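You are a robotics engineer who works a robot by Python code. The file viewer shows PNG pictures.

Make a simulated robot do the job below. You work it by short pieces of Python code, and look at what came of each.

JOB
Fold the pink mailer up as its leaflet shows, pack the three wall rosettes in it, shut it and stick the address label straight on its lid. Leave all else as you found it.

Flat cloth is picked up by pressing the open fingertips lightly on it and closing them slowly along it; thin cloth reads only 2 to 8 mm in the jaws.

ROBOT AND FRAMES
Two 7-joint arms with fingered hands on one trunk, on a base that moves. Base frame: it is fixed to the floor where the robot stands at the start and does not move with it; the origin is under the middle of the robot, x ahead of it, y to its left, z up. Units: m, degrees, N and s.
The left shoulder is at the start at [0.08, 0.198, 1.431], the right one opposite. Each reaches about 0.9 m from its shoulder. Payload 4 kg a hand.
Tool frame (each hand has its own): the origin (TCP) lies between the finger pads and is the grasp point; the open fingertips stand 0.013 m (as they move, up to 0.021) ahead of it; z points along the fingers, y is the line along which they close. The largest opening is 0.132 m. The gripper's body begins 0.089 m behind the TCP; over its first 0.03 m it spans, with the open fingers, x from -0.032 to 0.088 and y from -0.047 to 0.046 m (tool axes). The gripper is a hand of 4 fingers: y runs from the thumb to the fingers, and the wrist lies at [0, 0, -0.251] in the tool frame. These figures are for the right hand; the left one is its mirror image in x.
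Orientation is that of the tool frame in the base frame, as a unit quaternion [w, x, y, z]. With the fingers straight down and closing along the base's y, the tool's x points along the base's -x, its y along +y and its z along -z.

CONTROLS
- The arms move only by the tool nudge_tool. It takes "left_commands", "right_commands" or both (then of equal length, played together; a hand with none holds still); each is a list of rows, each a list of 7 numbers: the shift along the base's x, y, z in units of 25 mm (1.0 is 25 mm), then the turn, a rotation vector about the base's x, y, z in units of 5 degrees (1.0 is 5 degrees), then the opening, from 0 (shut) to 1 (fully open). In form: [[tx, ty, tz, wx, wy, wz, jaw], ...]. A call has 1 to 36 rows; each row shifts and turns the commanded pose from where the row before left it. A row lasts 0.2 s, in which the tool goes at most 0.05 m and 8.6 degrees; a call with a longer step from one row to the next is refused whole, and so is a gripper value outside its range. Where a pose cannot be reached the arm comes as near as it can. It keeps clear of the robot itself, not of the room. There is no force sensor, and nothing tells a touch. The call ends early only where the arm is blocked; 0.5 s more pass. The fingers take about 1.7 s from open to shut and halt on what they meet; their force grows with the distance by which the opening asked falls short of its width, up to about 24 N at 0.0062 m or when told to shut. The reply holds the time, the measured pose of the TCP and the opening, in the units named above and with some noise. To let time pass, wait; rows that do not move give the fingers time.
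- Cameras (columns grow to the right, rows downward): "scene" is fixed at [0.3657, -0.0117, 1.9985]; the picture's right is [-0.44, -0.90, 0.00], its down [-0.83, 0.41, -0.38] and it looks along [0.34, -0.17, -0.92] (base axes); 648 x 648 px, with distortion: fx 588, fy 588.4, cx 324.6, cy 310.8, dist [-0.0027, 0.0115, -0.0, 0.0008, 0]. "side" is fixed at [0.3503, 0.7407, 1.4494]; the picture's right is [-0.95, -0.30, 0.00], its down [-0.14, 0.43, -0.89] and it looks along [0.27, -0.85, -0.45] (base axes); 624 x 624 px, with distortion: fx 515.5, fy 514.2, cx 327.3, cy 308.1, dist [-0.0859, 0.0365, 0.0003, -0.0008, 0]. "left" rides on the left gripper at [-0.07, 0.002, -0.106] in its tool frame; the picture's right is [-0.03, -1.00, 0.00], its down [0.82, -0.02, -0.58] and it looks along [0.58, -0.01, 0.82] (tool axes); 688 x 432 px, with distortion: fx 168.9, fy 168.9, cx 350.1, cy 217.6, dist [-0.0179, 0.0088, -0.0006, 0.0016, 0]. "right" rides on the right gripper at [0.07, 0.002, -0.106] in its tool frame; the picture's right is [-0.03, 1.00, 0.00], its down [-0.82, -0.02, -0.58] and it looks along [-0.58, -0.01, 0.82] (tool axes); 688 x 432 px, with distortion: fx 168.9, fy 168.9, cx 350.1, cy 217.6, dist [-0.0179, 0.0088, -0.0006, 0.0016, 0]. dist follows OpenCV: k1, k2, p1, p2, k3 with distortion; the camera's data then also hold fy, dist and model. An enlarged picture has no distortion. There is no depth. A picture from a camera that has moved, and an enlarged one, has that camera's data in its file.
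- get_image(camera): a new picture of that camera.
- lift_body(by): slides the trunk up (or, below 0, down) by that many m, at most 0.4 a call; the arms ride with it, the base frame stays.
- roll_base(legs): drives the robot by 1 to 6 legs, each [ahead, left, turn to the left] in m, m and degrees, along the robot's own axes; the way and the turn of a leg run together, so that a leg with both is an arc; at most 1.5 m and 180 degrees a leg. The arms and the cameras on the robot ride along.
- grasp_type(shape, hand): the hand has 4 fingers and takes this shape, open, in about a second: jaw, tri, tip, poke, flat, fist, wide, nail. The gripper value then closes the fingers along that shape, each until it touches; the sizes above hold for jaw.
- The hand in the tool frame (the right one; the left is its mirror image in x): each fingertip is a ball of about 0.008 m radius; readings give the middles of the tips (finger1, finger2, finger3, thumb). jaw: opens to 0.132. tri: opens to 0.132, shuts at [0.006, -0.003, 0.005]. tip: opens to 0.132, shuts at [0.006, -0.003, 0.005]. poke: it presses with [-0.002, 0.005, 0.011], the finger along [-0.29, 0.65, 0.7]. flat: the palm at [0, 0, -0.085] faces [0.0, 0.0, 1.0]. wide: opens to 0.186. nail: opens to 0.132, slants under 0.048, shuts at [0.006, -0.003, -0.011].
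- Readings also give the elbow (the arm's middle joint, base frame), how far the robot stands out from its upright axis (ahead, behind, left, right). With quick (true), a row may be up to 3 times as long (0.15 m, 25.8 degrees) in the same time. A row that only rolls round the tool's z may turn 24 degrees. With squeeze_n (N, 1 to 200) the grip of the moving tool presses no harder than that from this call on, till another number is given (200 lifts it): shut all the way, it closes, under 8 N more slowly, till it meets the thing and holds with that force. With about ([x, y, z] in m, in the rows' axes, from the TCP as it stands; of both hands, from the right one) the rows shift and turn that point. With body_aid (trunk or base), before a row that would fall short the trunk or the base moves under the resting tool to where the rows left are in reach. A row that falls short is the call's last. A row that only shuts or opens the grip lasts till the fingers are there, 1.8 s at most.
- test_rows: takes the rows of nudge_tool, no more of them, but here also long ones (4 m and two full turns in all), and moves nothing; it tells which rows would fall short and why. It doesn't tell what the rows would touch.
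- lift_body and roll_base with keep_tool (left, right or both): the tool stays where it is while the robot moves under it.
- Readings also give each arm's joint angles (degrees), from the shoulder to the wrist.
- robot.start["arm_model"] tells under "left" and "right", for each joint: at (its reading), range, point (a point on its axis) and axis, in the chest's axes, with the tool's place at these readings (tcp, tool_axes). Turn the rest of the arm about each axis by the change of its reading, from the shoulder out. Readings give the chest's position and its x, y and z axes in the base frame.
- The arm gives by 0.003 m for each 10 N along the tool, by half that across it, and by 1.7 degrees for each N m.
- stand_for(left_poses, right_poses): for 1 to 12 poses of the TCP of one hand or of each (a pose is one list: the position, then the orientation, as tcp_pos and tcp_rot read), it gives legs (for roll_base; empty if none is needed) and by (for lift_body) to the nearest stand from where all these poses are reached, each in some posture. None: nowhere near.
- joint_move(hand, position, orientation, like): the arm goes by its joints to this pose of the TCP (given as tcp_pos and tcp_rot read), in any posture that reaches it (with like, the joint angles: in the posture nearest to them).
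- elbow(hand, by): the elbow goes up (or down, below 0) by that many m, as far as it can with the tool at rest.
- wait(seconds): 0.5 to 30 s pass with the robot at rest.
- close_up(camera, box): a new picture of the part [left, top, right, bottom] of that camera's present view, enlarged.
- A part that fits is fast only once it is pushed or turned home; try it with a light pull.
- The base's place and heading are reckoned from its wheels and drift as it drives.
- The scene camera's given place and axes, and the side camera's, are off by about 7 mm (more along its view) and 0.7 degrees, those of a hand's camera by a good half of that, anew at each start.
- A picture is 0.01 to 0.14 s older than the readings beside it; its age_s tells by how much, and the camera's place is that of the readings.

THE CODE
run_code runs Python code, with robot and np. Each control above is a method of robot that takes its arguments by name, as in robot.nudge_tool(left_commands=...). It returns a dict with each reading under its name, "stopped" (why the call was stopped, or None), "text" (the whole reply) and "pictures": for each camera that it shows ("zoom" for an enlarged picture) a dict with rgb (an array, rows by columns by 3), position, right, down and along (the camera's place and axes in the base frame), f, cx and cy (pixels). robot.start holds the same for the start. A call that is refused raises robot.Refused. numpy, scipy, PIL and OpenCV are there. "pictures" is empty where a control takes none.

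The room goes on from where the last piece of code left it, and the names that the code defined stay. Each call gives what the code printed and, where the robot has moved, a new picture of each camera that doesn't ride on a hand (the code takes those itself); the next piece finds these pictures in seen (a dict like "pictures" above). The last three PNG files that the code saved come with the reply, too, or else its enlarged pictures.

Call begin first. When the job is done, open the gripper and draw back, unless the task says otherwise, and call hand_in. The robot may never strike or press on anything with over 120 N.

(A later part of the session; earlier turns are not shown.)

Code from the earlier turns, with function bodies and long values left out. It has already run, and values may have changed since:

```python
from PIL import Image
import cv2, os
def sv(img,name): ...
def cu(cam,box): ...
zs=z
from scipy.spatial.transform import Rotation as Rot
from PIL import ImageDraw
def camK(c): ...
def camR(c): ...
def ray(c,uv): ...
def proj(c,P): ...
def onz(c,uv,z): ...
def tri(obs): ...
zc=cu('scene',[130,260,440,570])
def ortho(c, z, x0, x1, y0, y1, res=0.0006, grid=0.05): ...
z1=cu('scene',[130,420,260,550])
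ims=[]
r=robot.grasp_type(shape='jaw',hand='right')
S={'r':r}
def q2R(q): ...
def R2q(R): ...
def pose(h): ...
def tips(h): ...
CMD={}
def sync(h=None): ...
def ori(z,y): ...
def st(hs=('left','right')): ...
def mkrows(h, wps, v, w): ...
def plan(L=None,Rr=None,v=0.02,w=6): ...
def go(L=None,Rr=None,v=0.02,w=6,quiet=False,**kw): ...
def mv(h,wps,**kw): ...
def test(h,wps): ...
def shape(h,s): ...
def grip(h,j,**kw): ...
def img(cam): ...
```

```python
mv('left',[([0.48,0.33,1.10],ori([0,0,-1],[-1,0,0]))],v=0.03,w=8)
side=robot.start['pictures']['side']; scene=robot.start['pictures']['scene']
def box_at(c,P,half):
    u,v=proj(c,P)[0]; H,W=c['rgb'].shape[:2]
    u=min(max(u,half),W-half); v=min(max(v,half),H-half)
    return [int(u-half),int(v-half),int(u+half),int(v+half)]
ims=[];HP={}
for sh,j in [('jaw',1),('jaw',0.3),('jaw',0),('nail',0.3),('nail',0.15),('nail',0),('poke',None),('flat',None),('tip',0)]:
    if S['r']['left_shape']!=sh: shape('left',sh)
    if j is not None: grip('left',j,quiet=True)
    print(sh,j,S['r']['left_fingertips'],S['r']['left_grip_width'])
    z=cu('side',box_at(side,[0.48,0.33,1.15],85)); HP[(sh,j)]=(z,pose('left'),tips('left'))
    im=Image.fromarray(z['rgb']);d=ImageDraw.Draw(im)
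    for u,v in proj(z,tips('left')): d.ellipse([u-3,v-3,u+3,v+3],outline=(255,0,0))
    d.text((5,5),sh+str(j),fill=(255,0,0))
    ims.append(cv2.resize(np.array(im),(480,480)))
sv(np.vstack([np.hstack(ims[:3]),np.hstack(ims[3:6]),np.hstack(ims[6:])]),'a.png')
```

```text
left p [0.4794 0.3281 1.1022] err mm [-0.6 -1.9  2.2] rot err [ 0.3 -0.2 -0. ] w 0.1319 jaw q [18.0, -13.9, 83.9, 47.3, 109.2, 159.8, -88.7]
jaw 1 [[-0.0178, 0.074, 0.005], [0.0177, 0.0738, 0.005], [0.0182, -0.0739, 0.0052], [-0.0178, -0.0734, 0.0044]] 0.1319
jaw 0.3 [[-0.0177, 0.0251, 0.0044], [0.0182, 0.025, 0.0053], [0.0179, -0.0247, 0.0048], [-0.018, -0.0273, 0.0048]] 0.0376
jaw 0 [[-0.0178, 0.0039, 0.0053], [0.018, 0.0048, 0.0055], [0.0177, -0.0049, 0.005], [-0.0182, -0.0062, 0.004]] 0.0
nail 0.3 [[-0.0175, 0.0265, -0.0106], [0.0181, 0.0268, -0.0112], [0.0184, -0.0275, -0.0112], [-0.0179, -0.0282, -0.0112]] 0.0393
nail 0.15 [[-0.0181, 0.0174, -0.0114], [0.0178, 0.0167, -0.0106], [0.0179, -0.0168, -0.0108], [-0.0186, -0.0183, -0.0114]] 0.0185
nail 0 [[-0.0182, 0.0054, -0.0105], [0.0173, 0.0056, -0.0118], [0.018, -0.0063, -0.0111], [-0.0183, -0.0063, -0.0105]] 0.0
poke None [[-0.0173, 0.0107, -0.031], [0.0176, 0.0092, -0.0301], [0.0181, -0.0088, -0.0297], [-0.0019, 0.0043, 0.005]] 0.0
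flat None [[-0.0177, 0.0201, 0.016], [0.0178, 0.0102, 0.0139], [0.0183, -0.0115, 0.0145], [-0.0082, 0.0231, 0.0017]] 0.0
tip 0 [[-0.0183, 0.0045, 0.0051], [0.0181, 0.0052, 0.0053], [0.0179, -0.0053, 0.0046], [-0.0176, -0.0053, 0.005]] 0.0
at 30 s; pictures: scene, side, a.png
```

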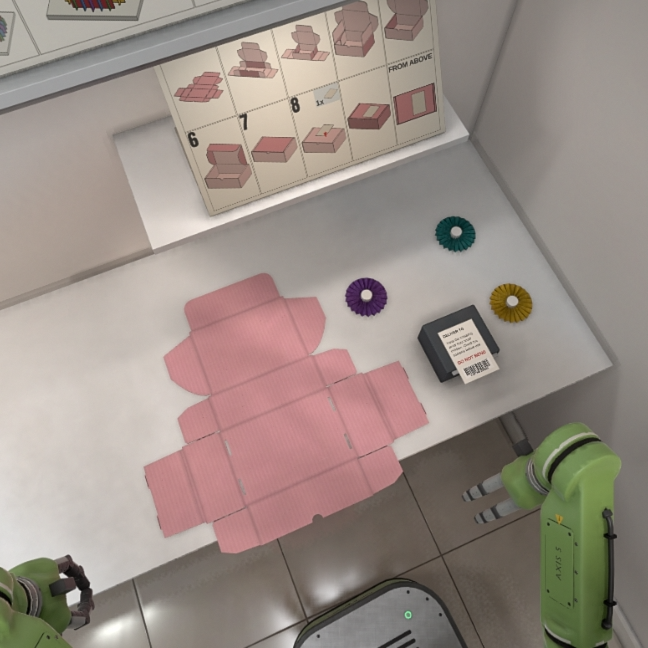

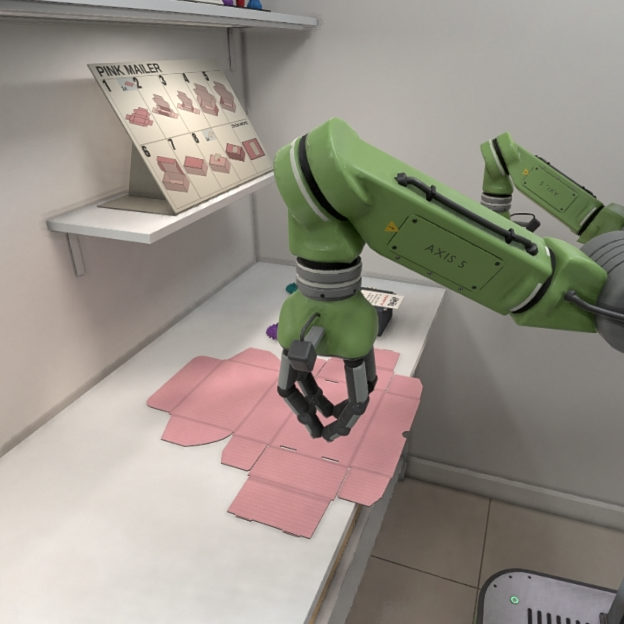

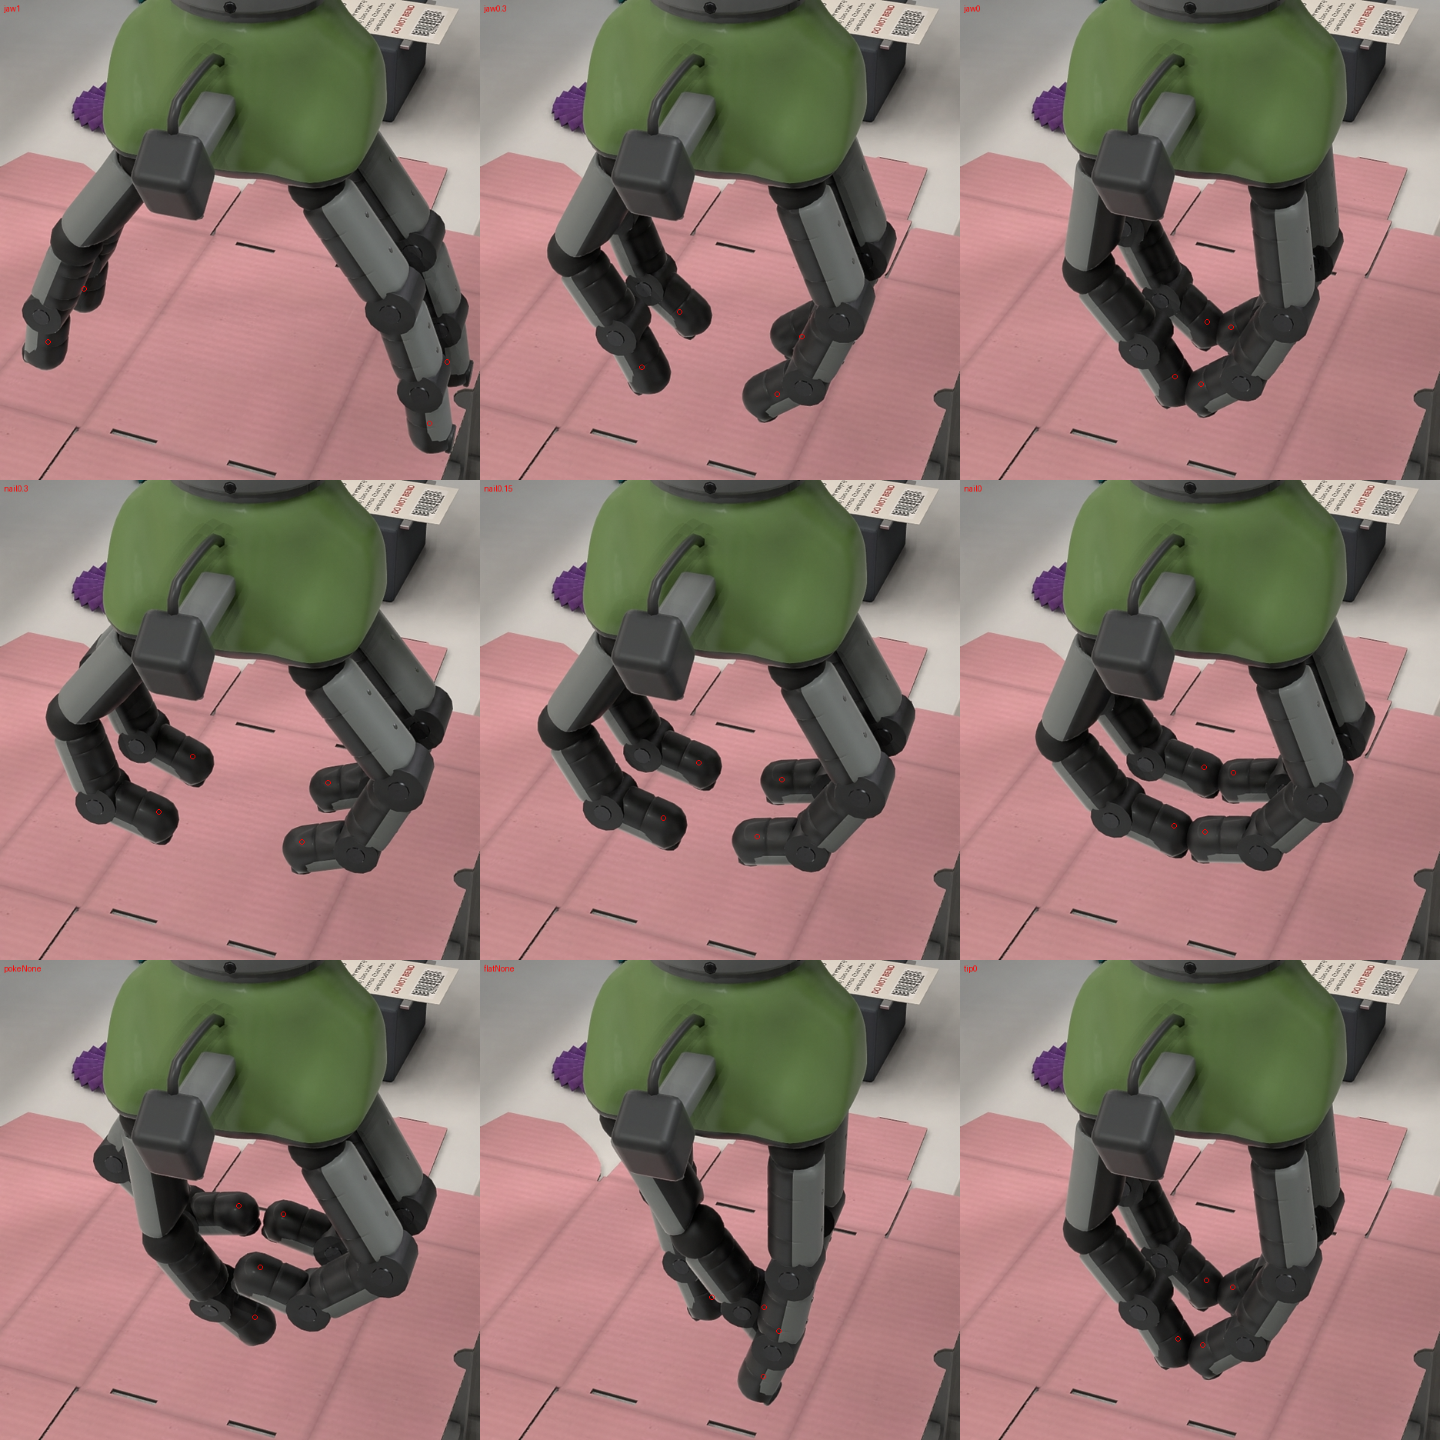

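```python
print('shelf FL',tri([(scene,(155,248)),(side,(150,236))]))
print('shelf FR',tri([(scene,(469,135)),(side,(287,168))]))
print('shelf BL',tri([(scene,(114,135)),(side,(47,221))]))
print('table BR',tri([(scene,(470,139)),(side,(258,262))]))
print('table FR',tri([(scene,(612,364)),(side,(446,290))]))
print('base led',tri([(scene,(408,615)),(side,(514,600))]))
for uv in [(400,579),(340,605),(310,622)]: print(onz(scene,uv,0.2))
AM=robot.start['arm_model']
def fk(h,q,full=False):
    m=AM[h];T=np.eye(4);pts=[];axs=[]
    for i in range(7):
        a=np.array(m['axis'][i]);a=a/np.linalg.norm(a);p=np.array(m['point'][i])
        pts.append(T[:3,:3]@p+T[:3,3]);axs.append(T[:3,:3]@a)
        R=Rot.from_rotvec(a*np.radians(q[i]-m['at'][i])).as_matrix();Ti=np.eye(4);Ti[:3,:3]=R;Ti[:3,3]=p-R@p;T=T@Ti
    p=T[:3,:3]@np.array(m['tcp'])+T[:3,3];R=T[:3,:3]@np.array(m['tool_axes']).T
    return (p,R,np.array(pts),np.array(axs)) if full else (p,R)
p,R=fk('left',S['r']['left_joint angles']);print(p+S['r']['chest position'],pose('left')[0],R)
sv(img('left')['rgb'],'a.png')
sv(cu('side',[290,400,514,624])['rgb'],'b.png')
```

```text
shelf FL (array([0.8932, 0.0331, 1.1621]), [0.0007, 0.0007])
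shelf FR (array([ 0.8622, -0.5356,  1.1658]), [0.0011, 0.0011])
shelf BL (array([1.1332, 0.0206, 1.1655]), [0.0014, 0.0014])
table BR (array([ 1.0781, -0.773 ,  0.7816]), [0.0005, 0.0005])
table FR (array([ 0.4317, -0.7338,  0.7825]), [0.0002, 0.0002])
base led (array([ 0.1337, -0.1455,  0.2262]), [0.0033, 0.0033])
[ 0.2145 -0.1711  0.2   ]
[0.2301 0.0081 0.2   ]
[0.2291 0.0999 0.2   ]
[0.4795 0.3281 1.104 ] [0.4792 0.328  1.1021] [[-0.0012 -1.      0.0043]
 [-1.      0.0012  0.0063]
 [-0.0063 -0.0042 -1.    ]]
at 30 s; pictures: a.png, b.png
```

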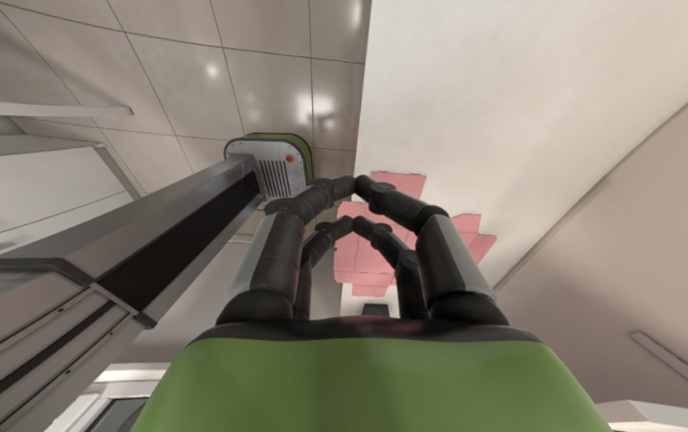

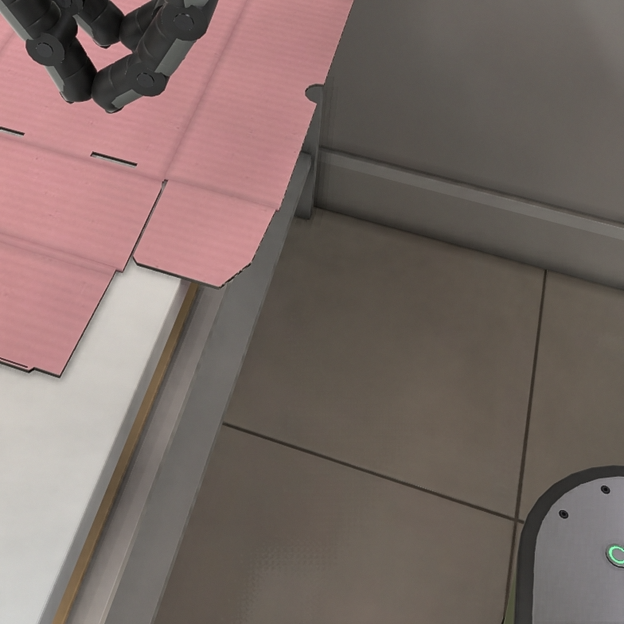

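```python
shape('left','jaw')
go(L=[([0.38,0.33,1.10],None)],Rr=[([0.33,-0.33,1.10],None)],v=0.03)
S['r']=robot.roll_base(legs=[[0.13,-0.01,-3]]); sync()
print(S['r']['text'])
S['r']=robot.lift_body(by=-0.15,keep_tool='both'); sync()
print(S['r']['text'])
```

```text
left p [0.4527 0.328  1.1037] err mm [72.7 -2.   3.7] rot err [ 0.3 -0.3 -0. ] w 0.1314 jaw q [19.1, -21.8, 88.9, 50.5, 108.5, 160.6, -90.4]
right p [ 0.3309 -0.317   1.0142] err mm [  0.9  13.  -85.8] rot err [ 0.  -0.1  0. ] w 0.131 jaw q [25.7, -42.8, 66.0, 91.7, 115.1, 153.7, -0.6]
t: 33.6
left_tcp_pos: [0.6023, 0.2891, 1.1028]
left_tcp_rot: [0.0, -0.688, 0.726, 0.001]
left_grip_width: 0.1315
left_shape: jaw
left_fingertips: [[-0.0175, 0.0741, 0.005], [0.0179, 0.0742, 0.0053], [0.0175, -0.0738, 0.005], [-0.0195, -0.0737, 0.0046]]
left_joint angles: [19.3, -21.8, 89.5, 49.7, 108.4, 161.0, -90.9]
left_elbow: [0.3192, 0.2074, 1.2476]
right_tcp_pos: [0.4458, -0.3484, 1.0137]
right_tcp_rot: [-0.001, 0.027, 1.0, 0.001]
right_grip_width: 0.131
right_shape: jaw
right_fingertips: [[0.0183, 0.0746, 0.0054], [-0.0181, 0.0734, 0.0044], [-0.0184, -0.074, 0.0055], [0.0185, -0.0756, 0.0051]]
right_joint angles: [25.7, -42.8, 66.0, 91.8, 115.1, 153.6, -0.6]
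right_elbow: [0.1873, -0.2069, 1.1691]
trunk travel left (down, up): [-0.842, -0.002]
robot x, y, heading: [0.1328, -0.0121, -3.0]
stands out: [0.539, 0.275, 0.422, 0.401]
chest position: [0.1348, -0.0139, 1.4321]
chest axes: [[0.9985, -0.0538, -0.0028], [0.0538, 0.9986, 0.0001], [0.0028, -0.0002, 1.0]]
t: 34.7
left_tcp_pos: [0.6018, 0.2908, 1.105]
left_tcp_rot: [0.0, -0.688, 0.726, 0.001]
left_grip_width: 0.1315
left_shape: jaw
left_fingertips: [[-0.0175, 0.0741, 0.005], [0.0179, 0.0742, 0.0053], [0.0175, -0.0738, 0.005], [-0.0195, -0.0737, 0.0046]]
left_joint angles: [19.2, -21.6, 89.7, 49.2, 108.3, 161.1, -90.9]
left_elbow: [0.3252, 0.2092, 1.248]
right_tcp_pos: [0.4453, -0.3476, 1.015]
right_tcp_rot: [0.0, 0.027, 1.0, 0.001]
right_grip_width: 0.131
right_shape: jaw
right_fingertips: [[0.0183, 0.0746, 0.0054], [-0.0181, 0.0734, 0.0044], [-0.0184, -0.074, 0.0055], [0.0185, -0.0756, 0.0051]]
right_joint angles: [25.5, -42.7, 66.3, 91.4, 114.8, 153.9, -0.7]
right_elbow: [0.1874, -0.2083, 1.1675]
right hand out of reach, approached as far as the arm can: row 1
trunk travel left (down, up): [-0.841, -0.001]
robot x, y, heading: [0.1325, -0.012, -3.0]
stands out: [0.538, 0.275, 0.423, 0.401]
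chest position: [0.1327, -0.0126, 1.4331]
chest axes: [[0.9986, -0.0537, -0.0012], [0.0537, 0.9986, -0.0001], [0.0012, 0.0001, 1.0]]
at 35 s; pictures: scene, side
```

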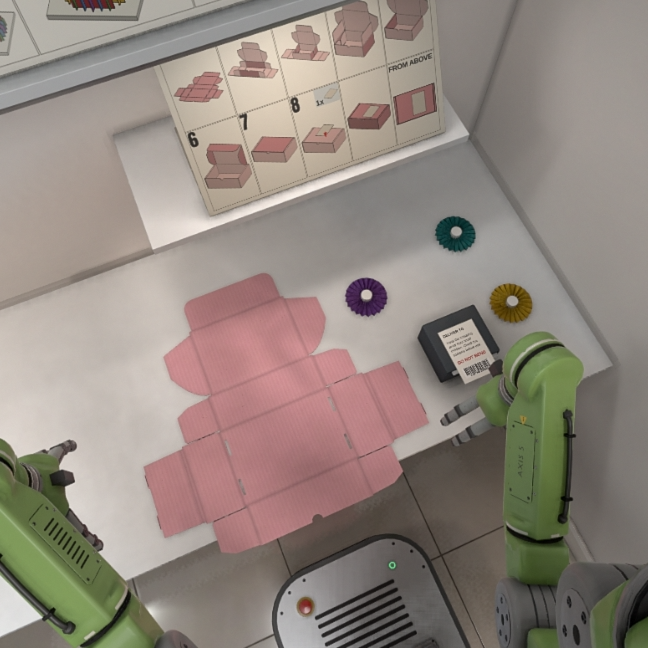

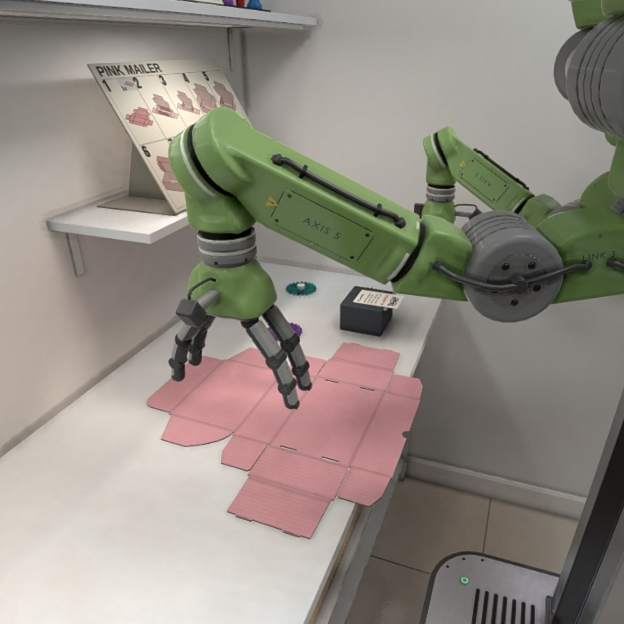

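```python
def go(L=None,Rr=None,v=0.02,w=6,quiet=False,**kw):
    rows,ends=plan(L,Rr,v,w); N=len(next(iter(rows.values())))
    for i in range(0,N,36):
        r=robot.nudge_tool(**{h+'_commands':rows[h][i:i+36] for h in rows},**kw); S['r']=r
        for h in rows: CMD[h]=list(ends[h][min(i+36,N)-1])
        extra=[l for l in r['text'].split('\n') if l.split(':')[0] not in r]
        if extra: print('NOTE',extra)
        bad=any(np.linalg.norm(pose(h)[0]-CMD[h][0])>0.015 for h in rows) or any(('reach' in l or 'short' in l or 'block' in l) for l in extra)
        if r.get('stopped') or bad:
            st(tuple(rows))
            for h in rows: sync(h)
            raise RuntimeError('stopped/short: %s'%r.get('stopped'))
    if not quiet: st(tuple(rows))
    return r
def chest(dz=0):
    return np.array(S['r']['chest position'])+[0,0,dz], np.array(S['r']['chest axes']).T
def _rod(a,t):
    K=np.array([[0,-a[2],a[1]],[a[2],0,-a[0]],[-a[1],a[0],0]]); return np.eye(3)+np.sin(t)*K+(1-np.cos(t))*K@K
AX={h:np.array(AM[h]['axis'])/np.linalg.norm(AM[h]['axis'],axis=1)[:,None] for h in AM}
def fk(h,q,full=False):
    m=AM[h];R=np.eye(3);t=np.zeros(3);pts=[];axs=[]
    for i in range(7):
        a=AX[h][i];p=np.array(m['point'][i]);pts.append(R@p+t);axs.append(R@a)
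        Ri=_rod(a,np.radians(q[i]-m['at'][i]));t=t+R@(p-Ri@p);R=R@Ri
    p=R@np.array(m['tcp'])+t;Rt=R@np.array(m['tool_axes']).T
    return (p,Rt,np.array(pts),np.array(axs)) if full else (p,Rt)
def ik(h,p,R,q0=None,dz=0,it=60,ch=None):
    c,C=chest(dz) if ch is None else ch; pt=C.T@(np.array(p)-c);Rt=C.T@R.as_matrix()
    lim=np.array(AM[h]['range']);lo=lim[:,0]+2;hi=lim[:,1]-2
    q=np.clip(np.array(S['r'][h+'_joint angles'] if q0 is None else q0,float),lo,hi)
    for k in range(it):
        pp,RR,pts,axs=fk(h,q,True)
        e=np.r_[pt-pp,0.25*Rot.from_matrix(Rt@RR.T).as_rotvec()]
        if np.linalg.norm(e)<3e-4: break
        J=np.vstack([np.cross(axs,pp-pts).T,0.25*axs.T]);act=np.ones(7,bool)
        for _ in range(3):
            Ja=J*act;dq=np.degrees(Ja.T@np.linalg.solve(Ja@Ja.T+2e-4*np.eye(6),e))
            b=((q<=lo)&(dq<0))|((q>=hi)&(dq>0))
            if not b.any(): break
            act&=~b
        dq*=min(1,15/max(1e-9,np.abs(dq).max()));q=np.clip(q+dq,lo,hi)
    return q,np.linalg.norm(e),(C@pts.T).T+c
def ikall(h,p,R,dz=0,n=14,ch=None):
    rs=np.random.RandomState(0);lim=np.array(AM[h]['range']);out=[]
    for i in range(n):
        q0=None if i==0 else np.r_[rs.uniform(-30,30),10,40,50,rs.uniform(-150,150,3)]
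        q,e,pts=ik(h,p,R,q0,dz,ch=ch)
        if e<1e-3 and not any(np.abs(q[4:]-o[4:]).max()<40 for o in out): out.append(q)
    return [np.round(o) for o in out]
YAW=Rot.from_euler('z',-3.1,degrees=True)
for dz in [0,-0.1,-0.2]:
    print('dz',dz)
    for nm,h,p,R in [('hold','left',[0.6,0,0.8],ori([0,0,-1],[-1,0,0])),('back','left',[0.74,0.1,0.8],ori([0,0,-1],[-1,0,0])),('hi','left',[0.6,0,1.0],ori([0,0,-1],[-1,0,0])),
        ('front45','right',[0.43,-0.08,0.79],ori([1,0,-1],[-1,0,0])),('front90','right',[0.43,-0.08,0.79],ori([1,0,-0.01],[-1,0,-1])),('side45','right',[0.7,-0.23,0.79],ori([0,1,-1],[0,1,0])),('side80','right',[0.7,-0.23,0.85],ori([0,1,-0.2],[0,1,1]))]:
        print(nm,ikall(h,p,R,dz))
```

```text
dz 0
hold [array([-22.,   9.,  11.,  63., 149., 100.,  -5.]), array([ -22.,    6.,   19.,   57.,   30.,  -99., -124.])]
back []
hi [array([-22.,  -3.,  42.,  76., 116., 153., -38.]), array([ -22.,   -6.,   48.,   70.,   60., -148.,  -94.])]
front45 [array([-72., -29.,   3.,  93., 111.,  70.,  74.]), array([-72., -59.,  93.,   5., -56., -52., -43.])]
front90 []
side45 []
side80 []
dz -0.1
hold [array([-22.,   2.,  23.,  75., 136., 126., -19.]), array([ -22.,   -2.,   32.,   68.,   43., -123., -112.])]
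back [array([ -6.,  29.,  13.,  49., 144., 111., -27.]), array([  -6.,   29.,   13.,   49.,   36., -111., -135.])]
hi [array([-22., -13.,  82.,  48., 109., 161., -46.]), array([ -22.,  -13.,   82.,   49.,   72., -162.,  -82.])]
front45 [array([-72., -40.,  12., 111., 111.,  83.,  56.]), array([-72., -44.,  19., 107., -21., -83., -76.])]
front90 [array([-102.,  -19.,   -4.,   76.,   55.,  120.,   87.]), array([  78.,  -37.,  -24.,   85.,  131., -103.,   57.]), array([-102.,  -29.,   19.,   60.,  -43., -119.,   -9.])]
side45 []
side80 []
dz -0.2
hold [array([-22.,  -3.,  42.,  76., 116., 153., -38.]), array([ -22.,   -6.,   48.,   70.,   60., -148.,  -94.])]
back [array([ -6.,  24.,  27.,  55., 130., 135., -41.]), array([  -6.,   25.,   25.,   57.,   51., -136., -120.])]
hi []
front45 [array([-72., -48.,  23., 125., 108.,  99.,  38.]), array([-72., -50.,  26., 123., -12., -98., -81.])]
front90 [array([-102.,  -34.,    6.,   98.,   52.,  122.,   68.]), array([-102.,  -24.,  -14.,  109.,  -44., -122.,  -29.]), array([  78.,  -53.,  -23.,  113.,  128., -101.,   68.])]
side45 [array([  18.,   25.,   34.,   27.,   88., -127.,  -63.])]
side80 []
at 35 s; pictures: none, as the robot has not moved
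```

```python
mv('right',[([0.52,-0.27,1.03],None)])
S['r']=robot.lift_body(by=-0.10); sync(); st()
def down(yaw): # tool straight down; yaw 0: y along +y (tool x = -x)
    return Rot.from_euler('z',yaw,degrees=True)*ori([0,0,-1],[0,1,0])
CAL=[]
def snap(h):
    c=img(h); CAL.append((h,c,pose(h))); return c
ims=[]
for p,yaw in [([0.55,-0.22,0.92],0),([0.60,-0.10,0.90],60),([0.62,-0.05,0.90],120),([0.60,-0.15,0.90],-60),([0.6,-0.12,0.90],-110)]:
    if yaw==-60: mv('right',[(None,down(30))],v=0.03,w=8,quiet=True)
    print(test('right',[(p,down(yaw))])[:100])
    mv('right',[(p,down(yaw))],v=0.03,w=8); robot.wait(seconds=0.5); ims.append(snap('right')['rgb'])
mv('right',[([0.55,-0.28,0.93],down(0))],v=0.03,w=8)
sv(np.vstack([np.hstack(ims[:2]),np.hstack(ims[2:4])]),'a.png')
```

```text
right p [ 0.5193 -0.2715  1.0306] err mm [-0.7 -1.5  0.6] rot err [0. 0. 0.] w 0.131 jaw q [7.0, -38.7, 77.6, 74.7, 118.0, 150.2, 21.0]
left p [0.6021 0.2899 1.0045] err mm [0. 0. 0.] rot err [0. 0. 0.] w 0.1315 jaw q [19.3, -21.5, 88.8, 50.4, 107.1, 162.5, -92.2]
right p [ 0.5196 -0.2712  0.9314] err mm [0. 0. 0.] rot err [0. 0. 0.] w 0.131 jaw q [7.0, -37.9, 76.4, 75.2, 117.7, 150.6, 20.7]
every row is in reach
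right fingertips at the last pose, as now bent (base frame): [[0.531, -0.146, 
right p [ 0.5506 -0.2194  0.9193] err mm [ 0.6  0.6 -0.7] rot err [-0.1  0.2 -0.2] w 0.131 jaw q [-2.5, -29.4, 70.1, 72.5, 118.6, 149.3, 28.3]
every row is in reach
right fingertips at the last pose, as now bent (base frame): [[0.526, -0.079, 
right p [ 0.5997 -0.0988  0.8989] err mm [-0.3  1.2 -1.1] rot err [-0.2 -0.1  0.1] w 0.131 jaw q [-19.3, -14.5, 65.3, 56.7, 127.9, 137.1, -5.6]
every row is in reach
right fingertips at the last pose, as now bent (base frame): [[0.564, -0.102, 
right p [ 0.6192 -0.0505  0.901 ] err mm [-0.8 -0.5  1. ] rot err [-0.1  0.1 -0. ] w 0.131 jaw q [-24.6, -7.0, 67.4, 42.6, 133.5, 129.0, -54.9]
every row is in reach
right fingertips at the last pose, as now bent (base frame): [[0.654, -0.098, 
right p [ 0.5993 -0.151   0.8998] err mm [-0.7 -1.  -0.2] rot err [-0.1  0.2 -0.3] w 0.131 jaw q [-12.3, -7.6, 45.2, 76.0, 117.8, 150.5, 97.3]
every row is in reach
right fingertips at the last pose, as now bent (base frame): [[0.674, -0.128, 
right p [ 0.5986 -0.118   0.9002] err mm [-1.4  2.   0.2] rot err [-0.1  0.3 -0.4] w 0.131 jaw q [-16.6, -0.3, 32.5, 83.9, 111.7, 157.5, 145.5]
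right p [ 0.5503 -0.2797  0.9298] err mm [ 0.3  0.3 -0.2] rot err [-0.2  0.2  0.5] w 0.131 jaw q [7.3, -28.4, 69.1, 70.9, 121.5, 145.6, 20.9]
at 57 s; pictures: scene, side, a.png
```

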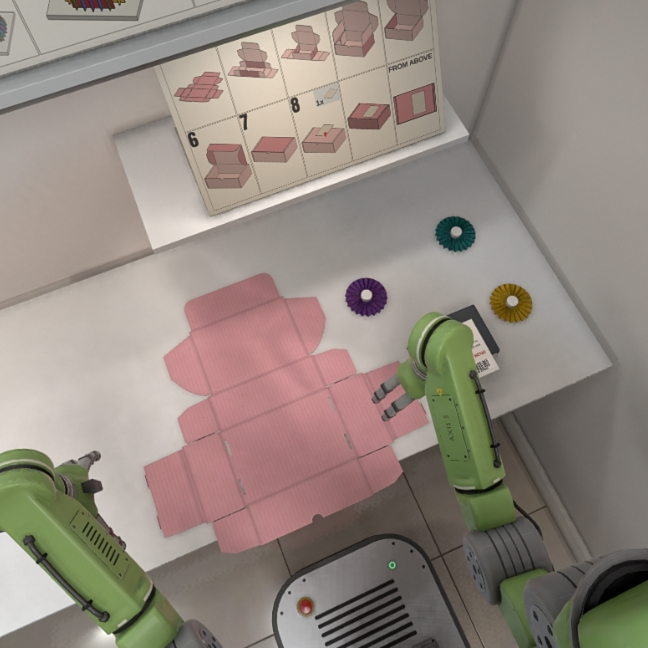

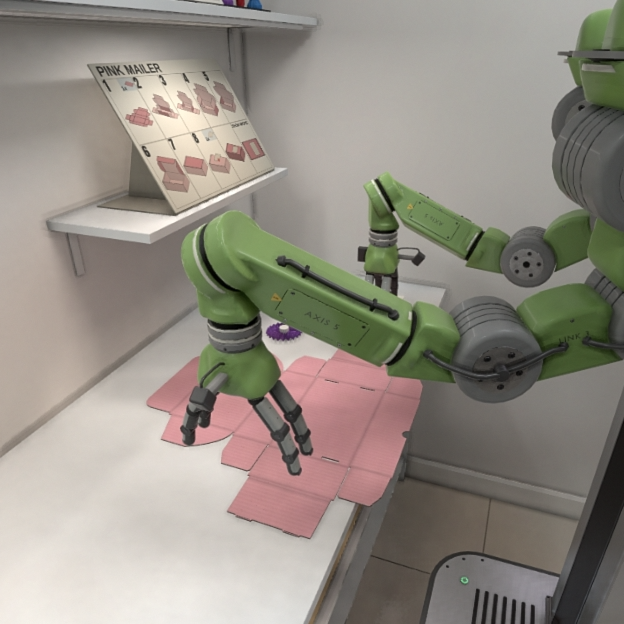

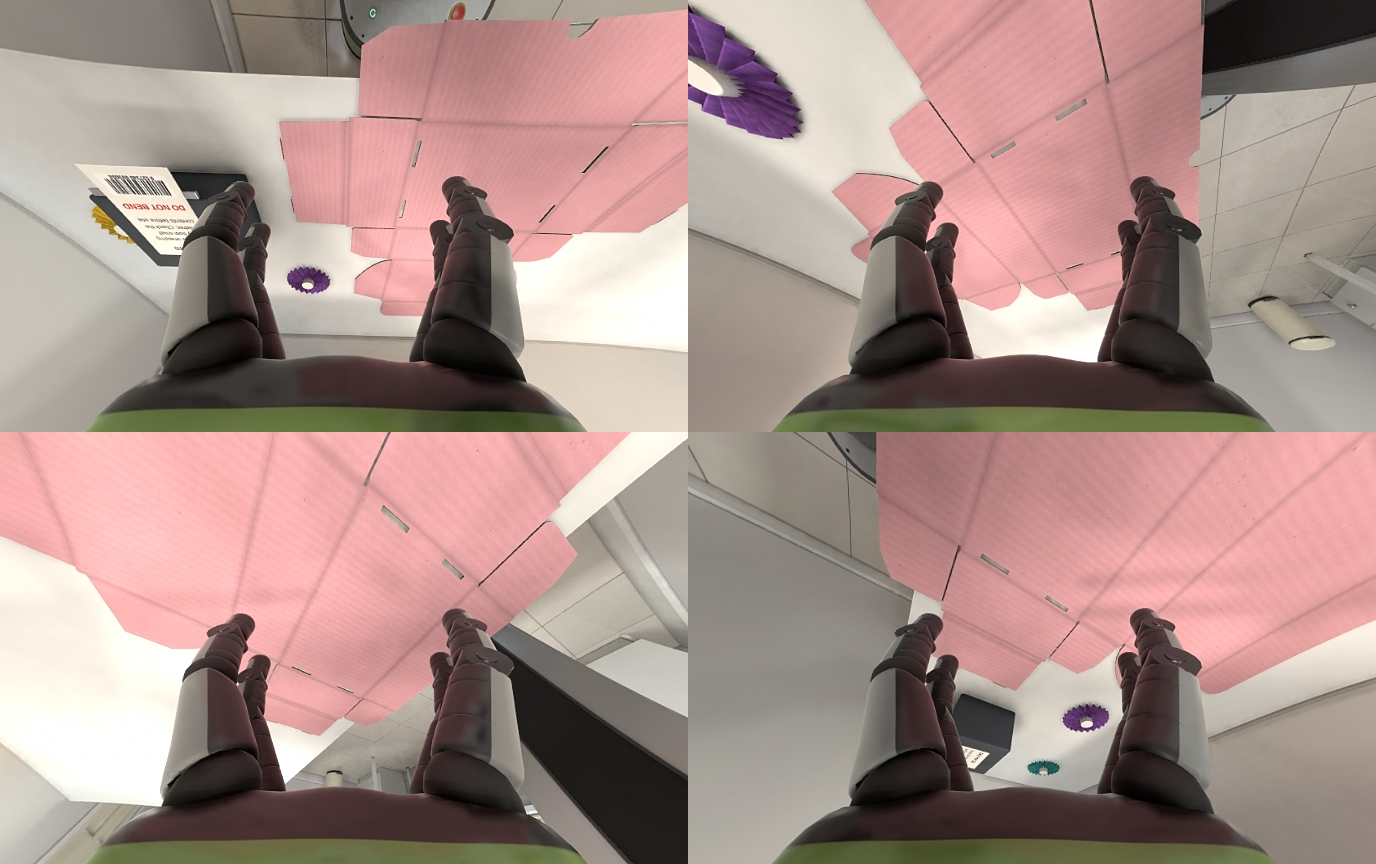

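```python
def tilt(R,axis,deg): return Rot.from_euler(axis,deg,degrees=True)*R
ims=[]
for p,R in [([0.58,0.15,0.92],down(90)),([0.56,0.10,0.90],down(140)),([0.55,0.08,0.90],down(180)),([0.6,0.05,0.90],down(240)),([0.58,0.08,0.90],down(170)),([0.60,0.12,0.88],tilt(down(90),'x',-25)),([0.6,0.1,0.88],tilt(down(45),'y',-20))]:
    t=test('left',[(p,R)]); 
    if 'every row' not in t: print(t); continue
    mv('left',[(p,R)],v=0.03,w=8); robot.wait(seconds=0.5); ims.append(snap('left')['rgb'])
mv('left',[([0.58,0.30,0.93],down(90))],v=0.03,w=8)
for p,R in [([0.60,-0.18,0.88],tilt(down(80),'x',25)),([0.6,-0.15,0.88],tilt(down(130),'y',-20))]:
    t=test('right',[(p,R)]); 
    if 'every row' not in t: print(t); continue
    mv('right',[(p,R)],v=0.03,w=8); robot.wait(seconds=0.5); ims.append(snap('right')['rgb'])
mv('right',[([0.52,-0.30,0.95],down(40))],v=0.03,w=8)
sv(np.vstack([np.hstack(ims[:2]),np.hstack(ims[2:4]),np.hstack(ims[-4:-2]),np.hstack(ims[-2:])]),'a.png')
```

```text
left p [0.5793 0.1498 0.9197] err mm [-0.7 -0.2 -0.3] rot err [ 0.2  0.1 -0.2] w 0.1315 jaw q [-1.8, -18.9, 51.7, 82.5, 114.1, 154.6, -61.3]
left p [0.5605 0.1007 0.8977] err mm [ 0.5  0.7 -2.3] rot err [0.3 0.2 0.1] w 0.1315 jaw q [-10.2, -12.2, 33.1, 95.7, 110.4, 158.7, -6.1]
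left p [0.5526 0.0809 0.8975] err mm [ 2.6  0.9 -2.5] rot err [0.3 0.1 0.2] w 0.1315 jaw q [-14.0, -9.1, 26.2, 101.0, 104.3, 165.1, 31.7]
left p [0.6001 0.0507 0.8995] err mm [ 0.1  0.7 -0.5] rot err [-0.  0.  0.] w 0.1315 jaw q [-15.9, 8.8, 9.1, 100.2, 106.0, 163.5, 95.0]
left p [0.58   0.0792 0.8983] err mm [ 0.  -0.8 -1.7] rot err [-0.1  0.4  0. ] w 0.1315 jaw q [-12.5, -5.1, 27.8, 93.9, 110.5, 159.0, 26.1]
left p [0.6005 0.1194 0.8794] err mm [ 0.5 -0.6 -0.6] rot err [-0.1  0.3 -0.1] w 0.1315 jaw q [10.1, -3.6, 23.9, 88.7, 150.5, 143.0, -54.3]
left p [0.6006 0.0994 0.8797] err mm [ 0.6 -0.6 -0.3] rot err [ 0.2 -0.  -0.1] w 0.1315 jaw q [-12.4, -17.4, 24.6, 105.3, 136.8, 114.1, -68.6]
left p [0.58   0.3009 0.9293] err mm [ 0.   0.9 -0.7] rot err [ 0. -0.  0.] w 0.1315 jaw q [21.9, -13.3, 48.6, 81.5, 110.2, 159.3, -88.7]
right p [ 0.5986 -0.1805  0.8803] err mm [-1.4 -0.5  0.3] rot err [ 0.  -0.2  0.1] w 0.131 jaw q [7.2, -14.7, 56.0, 58.8, 158.3, 130.0, -42.2]
right p [ 0.5983 -0.1484  0.8809] err mm [-1.7  1.6  0.9] rot err [-0.3 -0.1  0.2] w 0.131 jaw q [-15.3, -32.9, 57.9, 79.3, 143.9, 102.1, -60.2]
right p [ 0.5159 -0.2994  0.9496] err mm [-4.1  0.6 -0.4] rot err [0.  0.3 0.1] w 0.131 jaw q [11.9, -36.7, 75.9, 75.0, 116.4, 152.0, -28.6]
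at 85 s; pictures: scene, side, a.png
```

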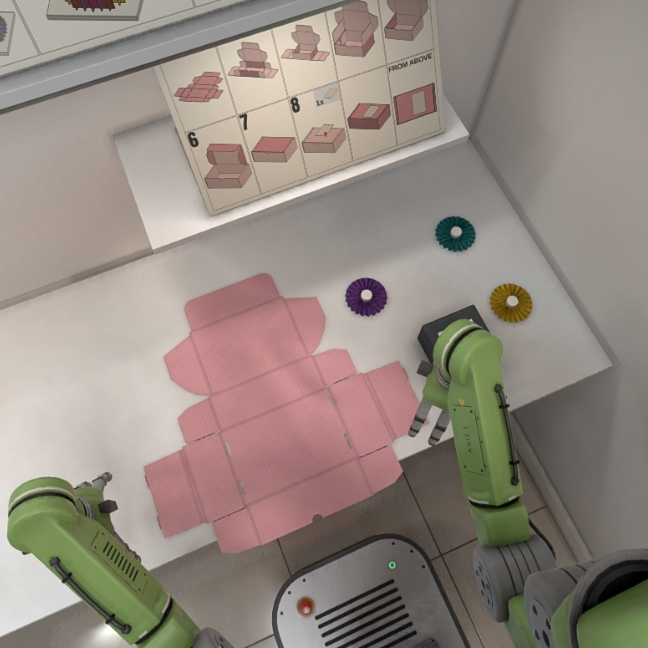

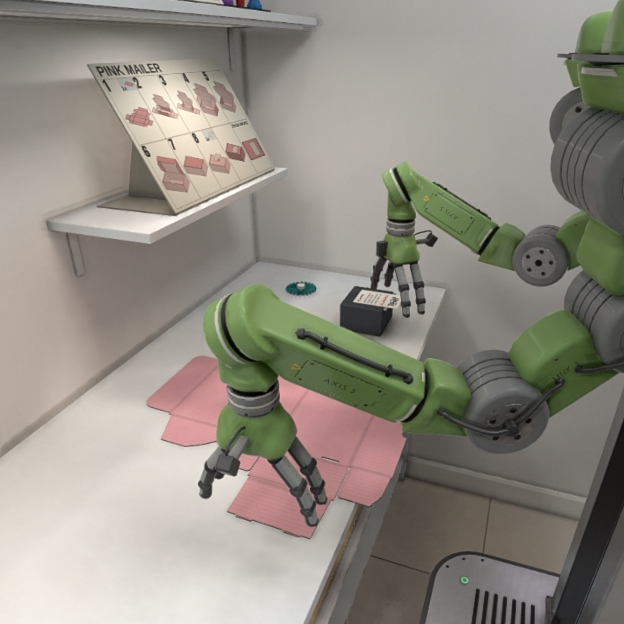

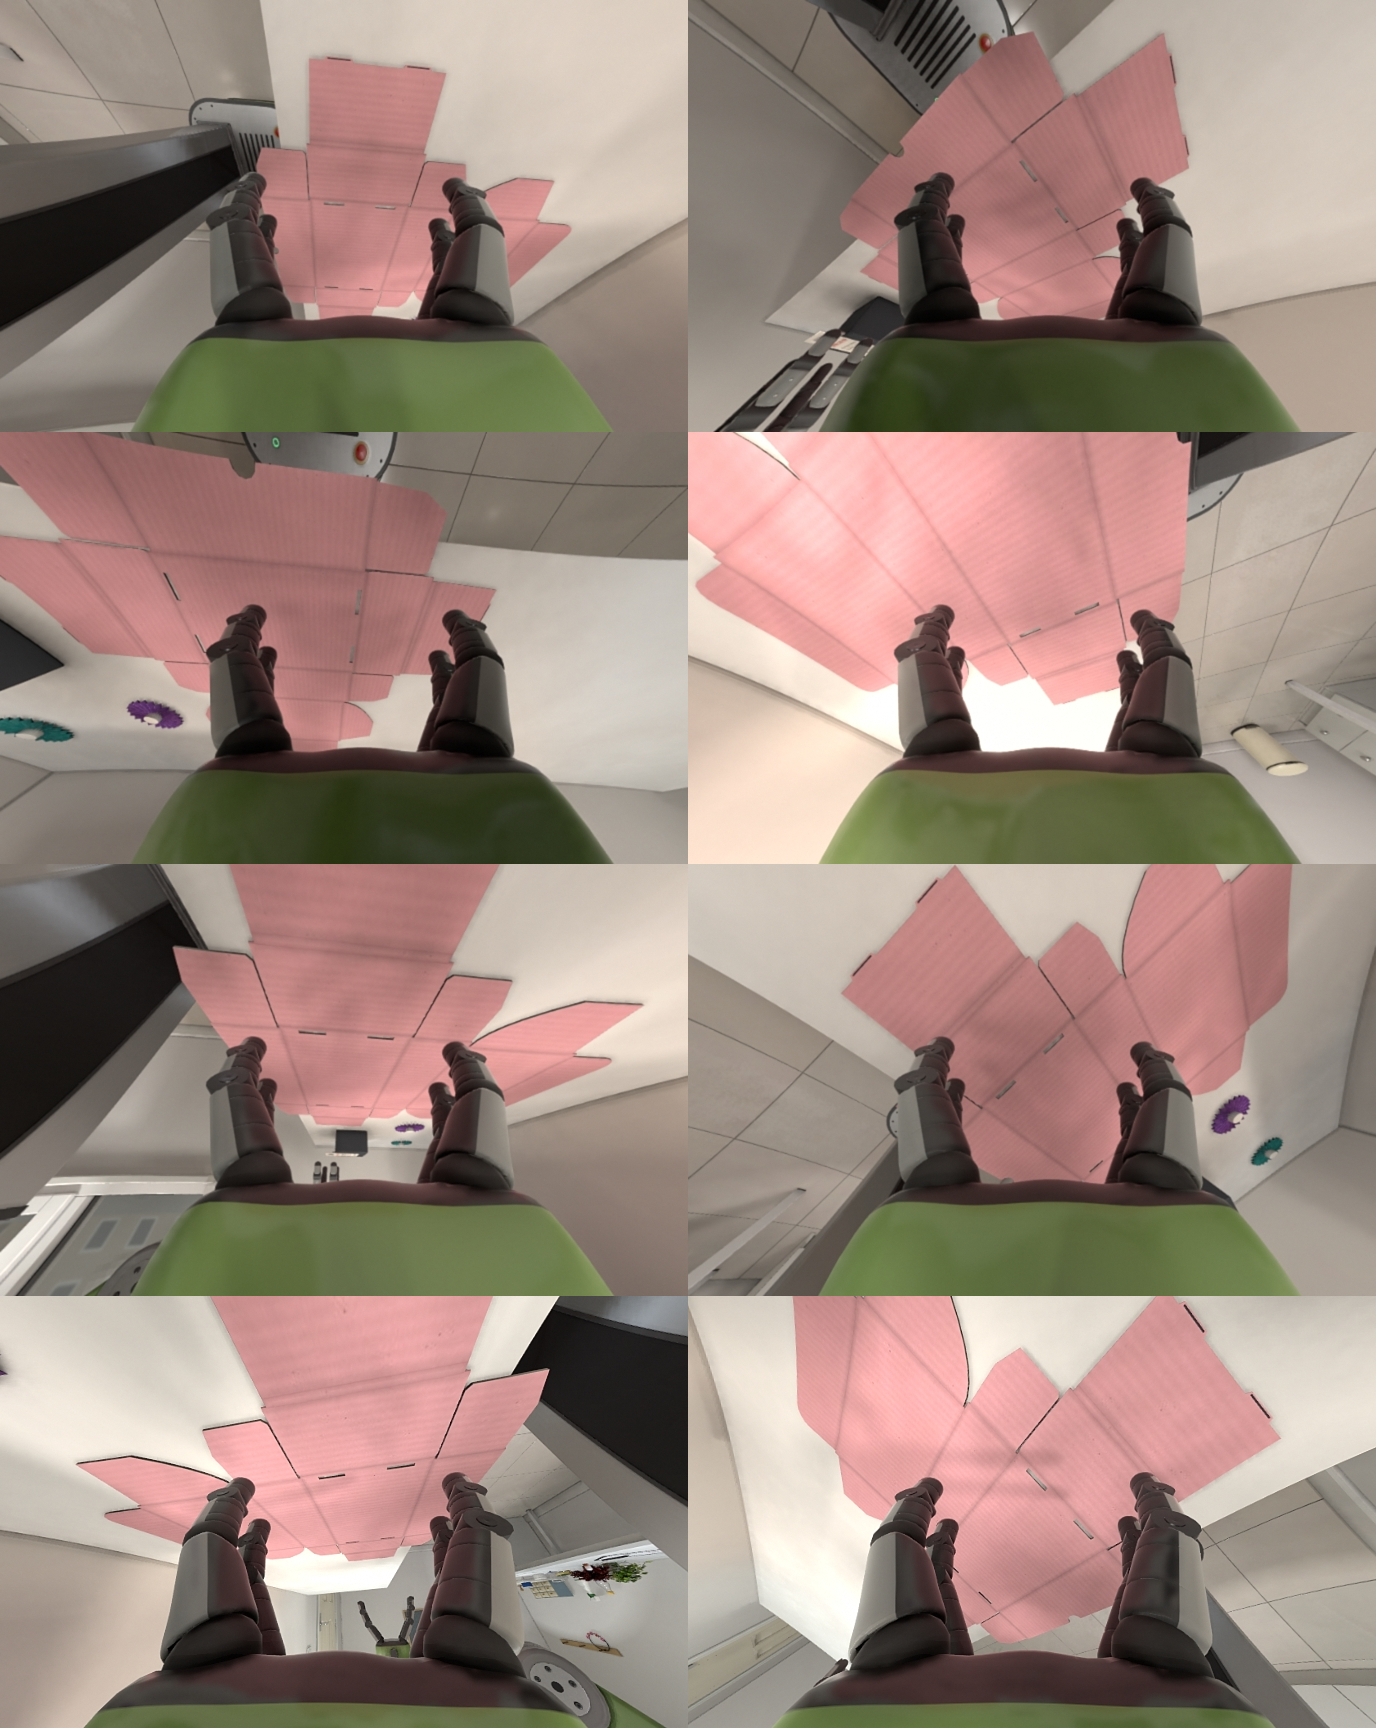

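```python
from scipy.optimize import least_squares
fp=[(339,617),(331,755),(720,638),(711,776),(511,948),(62,552),(49,792),(1003,602),(990,842),(254,218),(848,249),(220,450),(856,484),(195,910),(831,945),(371,176),(737,195),(358,425),(725,442),(205,548),(855,580),(195,812),(840,848)]
F0=np.array([[1.0-0.0006*v,0.28-0.0006*u,0.794] for u,v in fp])
def pink(im):
    im=im.astype(np.float32); return np.clip(((im[...,0]-im[...,1])/(im[...,0]+im[...,1]+40)-0.03)/0.07,0,1)
def patch(c,P,h,res=0.0005): return ortho(c,P[2],P[0]-h,P[0]+h+1e-9,P[1]-h,P[1]+h+1e-9,res,grid=0)
TP=[pink(patch(zc,P,0.021 if i<4 else 0.015)) for i,P in enumerate(F0)]
def match(c,i,P,srch=0.02):
    h=0.021 if i<4 else 0.015
    uv=proj(c,P)[0];H,W=c['rgb'].shape[:2]
    if not(15<uv[0]<W-15 and 15<uv[1]<H-15): return None
    pa=patch(c,P,h+srch); m=cv2.matchTemplate(pink(pa),TP[i],cv2.TM_CCOEFF_NORMED)
    _,mx,_,(u,v)=cv2.minMaxLoc(m); n=(m.shape[0]-1)/2
    Q=P+np.array([-(v-n)*0.0005,-(u-n)*0.0005,0])
    return proj(c,Q)[0],mx,Q
views=[(h,c,ps) for h,c,ps in CAL]+[('scene',zc,None),('side',zs,None)]
OBS=[]
for k,(h,c,ps) in enumerate(views):
    out=[]
    for i,P in enumerate(F0):
        if ps is not None and (np.linalg.norm(P-c['position'])>0.38 or (P-c['position'])@c['along']<0.05): continue
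        m=match(c,i,P)
        if m and m[1]>(0.7 if i<4 else 0.9): OBS.append((k,i,m[0])); out.append((i,tuple(np.round((m[2]-P)[:2]*1000).astype(int).tolist())))
    print(k,h,out)
```

```text
0 right [(2, (12, 15)), (3, (9, 16)), (4, (8, 20)), (7, (10, 10)), (8, (6, 11)), (12, (14, 12)), (14, (7, 14)), (18, (15, 10)), (20, (12, 12)), (22, (-6, -11))]
1 right [(2, (9, 13)), (3, (5, 15)), (4, (2, 20)), (10, (18, 9)), (12, (12, 9)), (20, (9, 10))]
2 right [(0, (5, 20)), (1, (3, 20)), (2, (2, 13)), (3, (-1, 14)), (14, (-7, 12)), (15, (12, 16)), (22, (-4, 11))]
3 right [(2, (5, 7)), (3, (2, 8)), (7, (4, -1)), (12, (9, 2)), (14, (-1, 7)), (18, (10, 5)), (20, (6, 3)), (22, (1, 6))]
4 right [(2, (1, 6)), (3, (-1, 7)), (4, (-5, 13)), (7, (0, -3)), (8, (-6, 0)), (10, (12, -1)), (14, (-7, 5)), (16, (13, 2)), (18, (6, 5)), (20, (2, 2)), (22, (-5, 5))]
5 left [(0, (6, 3)), (1, (7, 3)), (5, (9, 2)), (6, (9, 3)), (11, (8, 2)), (13, (7, 3)), (19, (8, 3)), (21, (8, 4))]
6 left [(0, (10, 6)), (1, (9, 7)), (4, (9, 8)), (5, (12, 7)), (6, (11, 7)), (13, (12, 7)), (17, (10, 10)), (19, (11, 7)), (21, (10, 7))]
7 left [(0, (8, 9)), (1, (9, 10)), (3, (7, 11)), (4, (9, 12)), (6, (10, 11)), (11, (12, 10)), (13, (10, 11)), (19, (11, 10)), (21, (9, 11)), (22, (7, 11))]
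8 left [(0, (2, 10)), (1, (3, 11)), (5, (4, 12)), (11, (3, 10)), (13, (-4, 2)), (17, (3, 11)), (19, (4, 11)), (21, (3, 12))]
9 left [(0, (9, 9)), (1, (9, 10)), (6, (10, 12)), (11, (11, 10)), (17, (10, 13)), (19, (11, 10)), (21, (9, 11)), (22, (7, 11))]
10 left [(0, (11, -4)), (9, (15, -4)), (11, (11, -3)), (13, (3, -2)), (15, (15, -5)), (19, (10, -2)), (21, (6, -1))]
11 left [(0, (7, 0)), (1, (6, 1)), (6, (7, 3)), (11, (8, 0)), (15, (7, -2)), (17, (7, 1)), (19, (8, 1))]
12 right [(10, (-12, 0)), (12, (12, 17)), (14, (-5, 20)), (16, (20, 18)), (20, (9, 18)), (22, (-14, -7))]
13 right [(2, (3, 17)), (3, (0, 18)), (8, (-5, 11)), (12, (6, 13)), (18, (7, 15)), (20, (3, 13))]
14 scene [(0, (0, 0)), (1, (0, 0)), (2, (0, 0)), (3, (0, 0)), (4, (0, 0)), (5, (0, 0)), (6, (0, 0)), (7, (0, 0)), (8, (0, 0)), (9, (0, 0)), (10, (0, 0)), (11, (0, 0)), (12, (0, 0)), (13, (0, 0)), (14, (0, 0)), (15, (0, 0)), (16, (0, 0)), (17, (0, 0)), (18, (0, 0)), (19, (0, 0)), (20, (0, 0)), (21, (0, 0)), (22, (0, 0))]
15 side [(0, (5, 0)), (1, (5, 1)), (5, (6, -1)), (6, (6, 0)), (7, (3, 1)), (8, (5, 1)), (9, (3, -1)), (10, (2, 0)), (11, (4, 0)), (12, (3, 1)), (13, (6, -1)), (14, (-16, -6)), (15, (2, 1)), (16, (2, 1)), (17, (4, 1)), (18, (3, 2)), (19, (5, 1)), (20, (3, 1)), (21, (6, 1)), (22, (5, 1))]
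at 85 s; pictures: none, as the robot has not moved
```

```python
CORR={k:np.zeros(6) for k in ['left','right','scene','side']}
def fix(c,name,x=None):
    x=CORR[name] if x is None else x
    R=camR(c); d=dict(c); d['position']=np.array(c['position'])+R.T@x[:3]
    R2=Rot.from_rotvec(x[3:]).as_matrix()@R; d['right'],d['down'],d['along']=R2; return d
TIE=[((155,248),(150,236)),((469,135),(287,168)),((114,135),(47,221)),((612,364),(446,290))]
names=['left','right','scene','side']; NF=len(F0)
def unpack(x):
    cr={n:x[6*i:6*i+6] for i,n in enumerate(names)}; z=x[24]; F=np.c_[x[25:25+2*NF].reshape(NF,2),np.full(NF,z)]
    pv=x[25+2*NF:].reshape(-1,6); return cr,F,pv
def res(x):
    cr,F,pv=unpack(x); out=[]
    for k,(h,c,ps) in enumerate(views):
        ob=[o for o in OBS if o[0]==k]
        if not ob: continue
        cc=fix(c,h,cr[h]+(pv[k] if ps is not None else 0))
        out.append(((proj(cc,F[[o[1] for o in ob]])-np.array([o[2] for o in ob]))/0.6).ravel())
    for a,b in TIE: out.append(np.array(tri([(fix(scene,'scene',cr['scene']),a),(fix(side,'side',cr['side']),b)])[1][:1])*0)
    for n in names:
        s=0.55 if n in('left','right') else 1
        out.append(cr[n]/(s*np.array([.005,.005,.008,.008,.008,.008])))
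    out.append((pv/np.array([.0007,.0007,.0007,.002,.002,.002])).ravel())
    return np.concatenate(out)
x0=np.r_[np.zeros(24),0.794,F0[:,:2].ravel(),np.zeros(6*len(CAL))]
for itn in range(2):
    sol=least_squares(res,x0,loss='soft_l1',x_scale=0.001,max_nfev=40); x0=sol.x
    cr,F,pv=unpack(x0); print(sol.cost,F[:5]); print({n:np.r_[np.round(cr[n][:3]*1000,1),np.round(np.degrees(cr[n][3:]),2)] for n in names})
    if itn==0:
        OBS=[]
        for k,(h,c,ps) in enumerate(views):
            cc=fix(c,h,cr[h]+(pv[k] if ps is not None else 0))
            for i,P in enumerate(F):
                if ps is not None and (np.linalg.norm(P-c['position'])>0.40 or (P-c['position'])@c['along']<0.05): continue
                m=match(cc,i,P,0.005)
                if m and m[1]>(0.7 if i<4 else 0.9) and np.linalg.norm(m[2]-P)<0.003: OBS.append((k,i,m[0]))
        print(len(OBS))
CORR.update(cr)
J=sol.jac; cov=np.linalg.pinv(J.T@J); print('sd z',np.sqrt(cov[24,24]),np.sqrt(cov[25,25]))
```

```text
330.66520680139115 [[ 0.6339  0.083   0.8021]
 [ 0.5527  0.0882  0.8021]
 [ 0.6205 -0.1404  0.8021]
 [ 0.5391 -0.1347  0.8021]
 [ 0.4388 -0.0168  0.8021]]
{'left': array([-3.2 ,  0.9 , -3.7 , -0.14, -0.03,  0.07]), 'right': array([ 1.8 , -2.6 ,  2.8 , -0.13,  0.06,  0.34]), 'scene': array([-5.8 ,  1.3 , 17.8 ,  0.08,  0.2 , -0.36]), 'side': array([ 0.8 , -2.5 ,  4.5 ,  0.13,  0.11, -0.23])}
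164
56.96078345334153 [[ 0.6336  0.0831  0.8027]
 [ 0.5523  0.0883  0.8027]
 [ 0.6204 -0.1403  0.8027]
 [ 0.5394 -0.1348  0.8027]
 [ 0.4392 -0.0167  0.8027]]
{'left': array([-3.2 ,  0.9 , -4.1 , -0.1 , -0.09,  0.14]), 'right': array([ 2.1 , -2.4 ,  2.6 , -0.16,  0.06,  0.44]), 'scene': array([-5.2 ,  0.  , 18.7 ,  0.15,  0.26, -0.31]), 'side': array([ 0.7 , -2.9 ,  4.9 ,  0.14,  0.11, -0.19])}
sd z 0.0012131617908507394 0.0004976170496947304
at 85 s; pictures: none, as the robot has not moved
```

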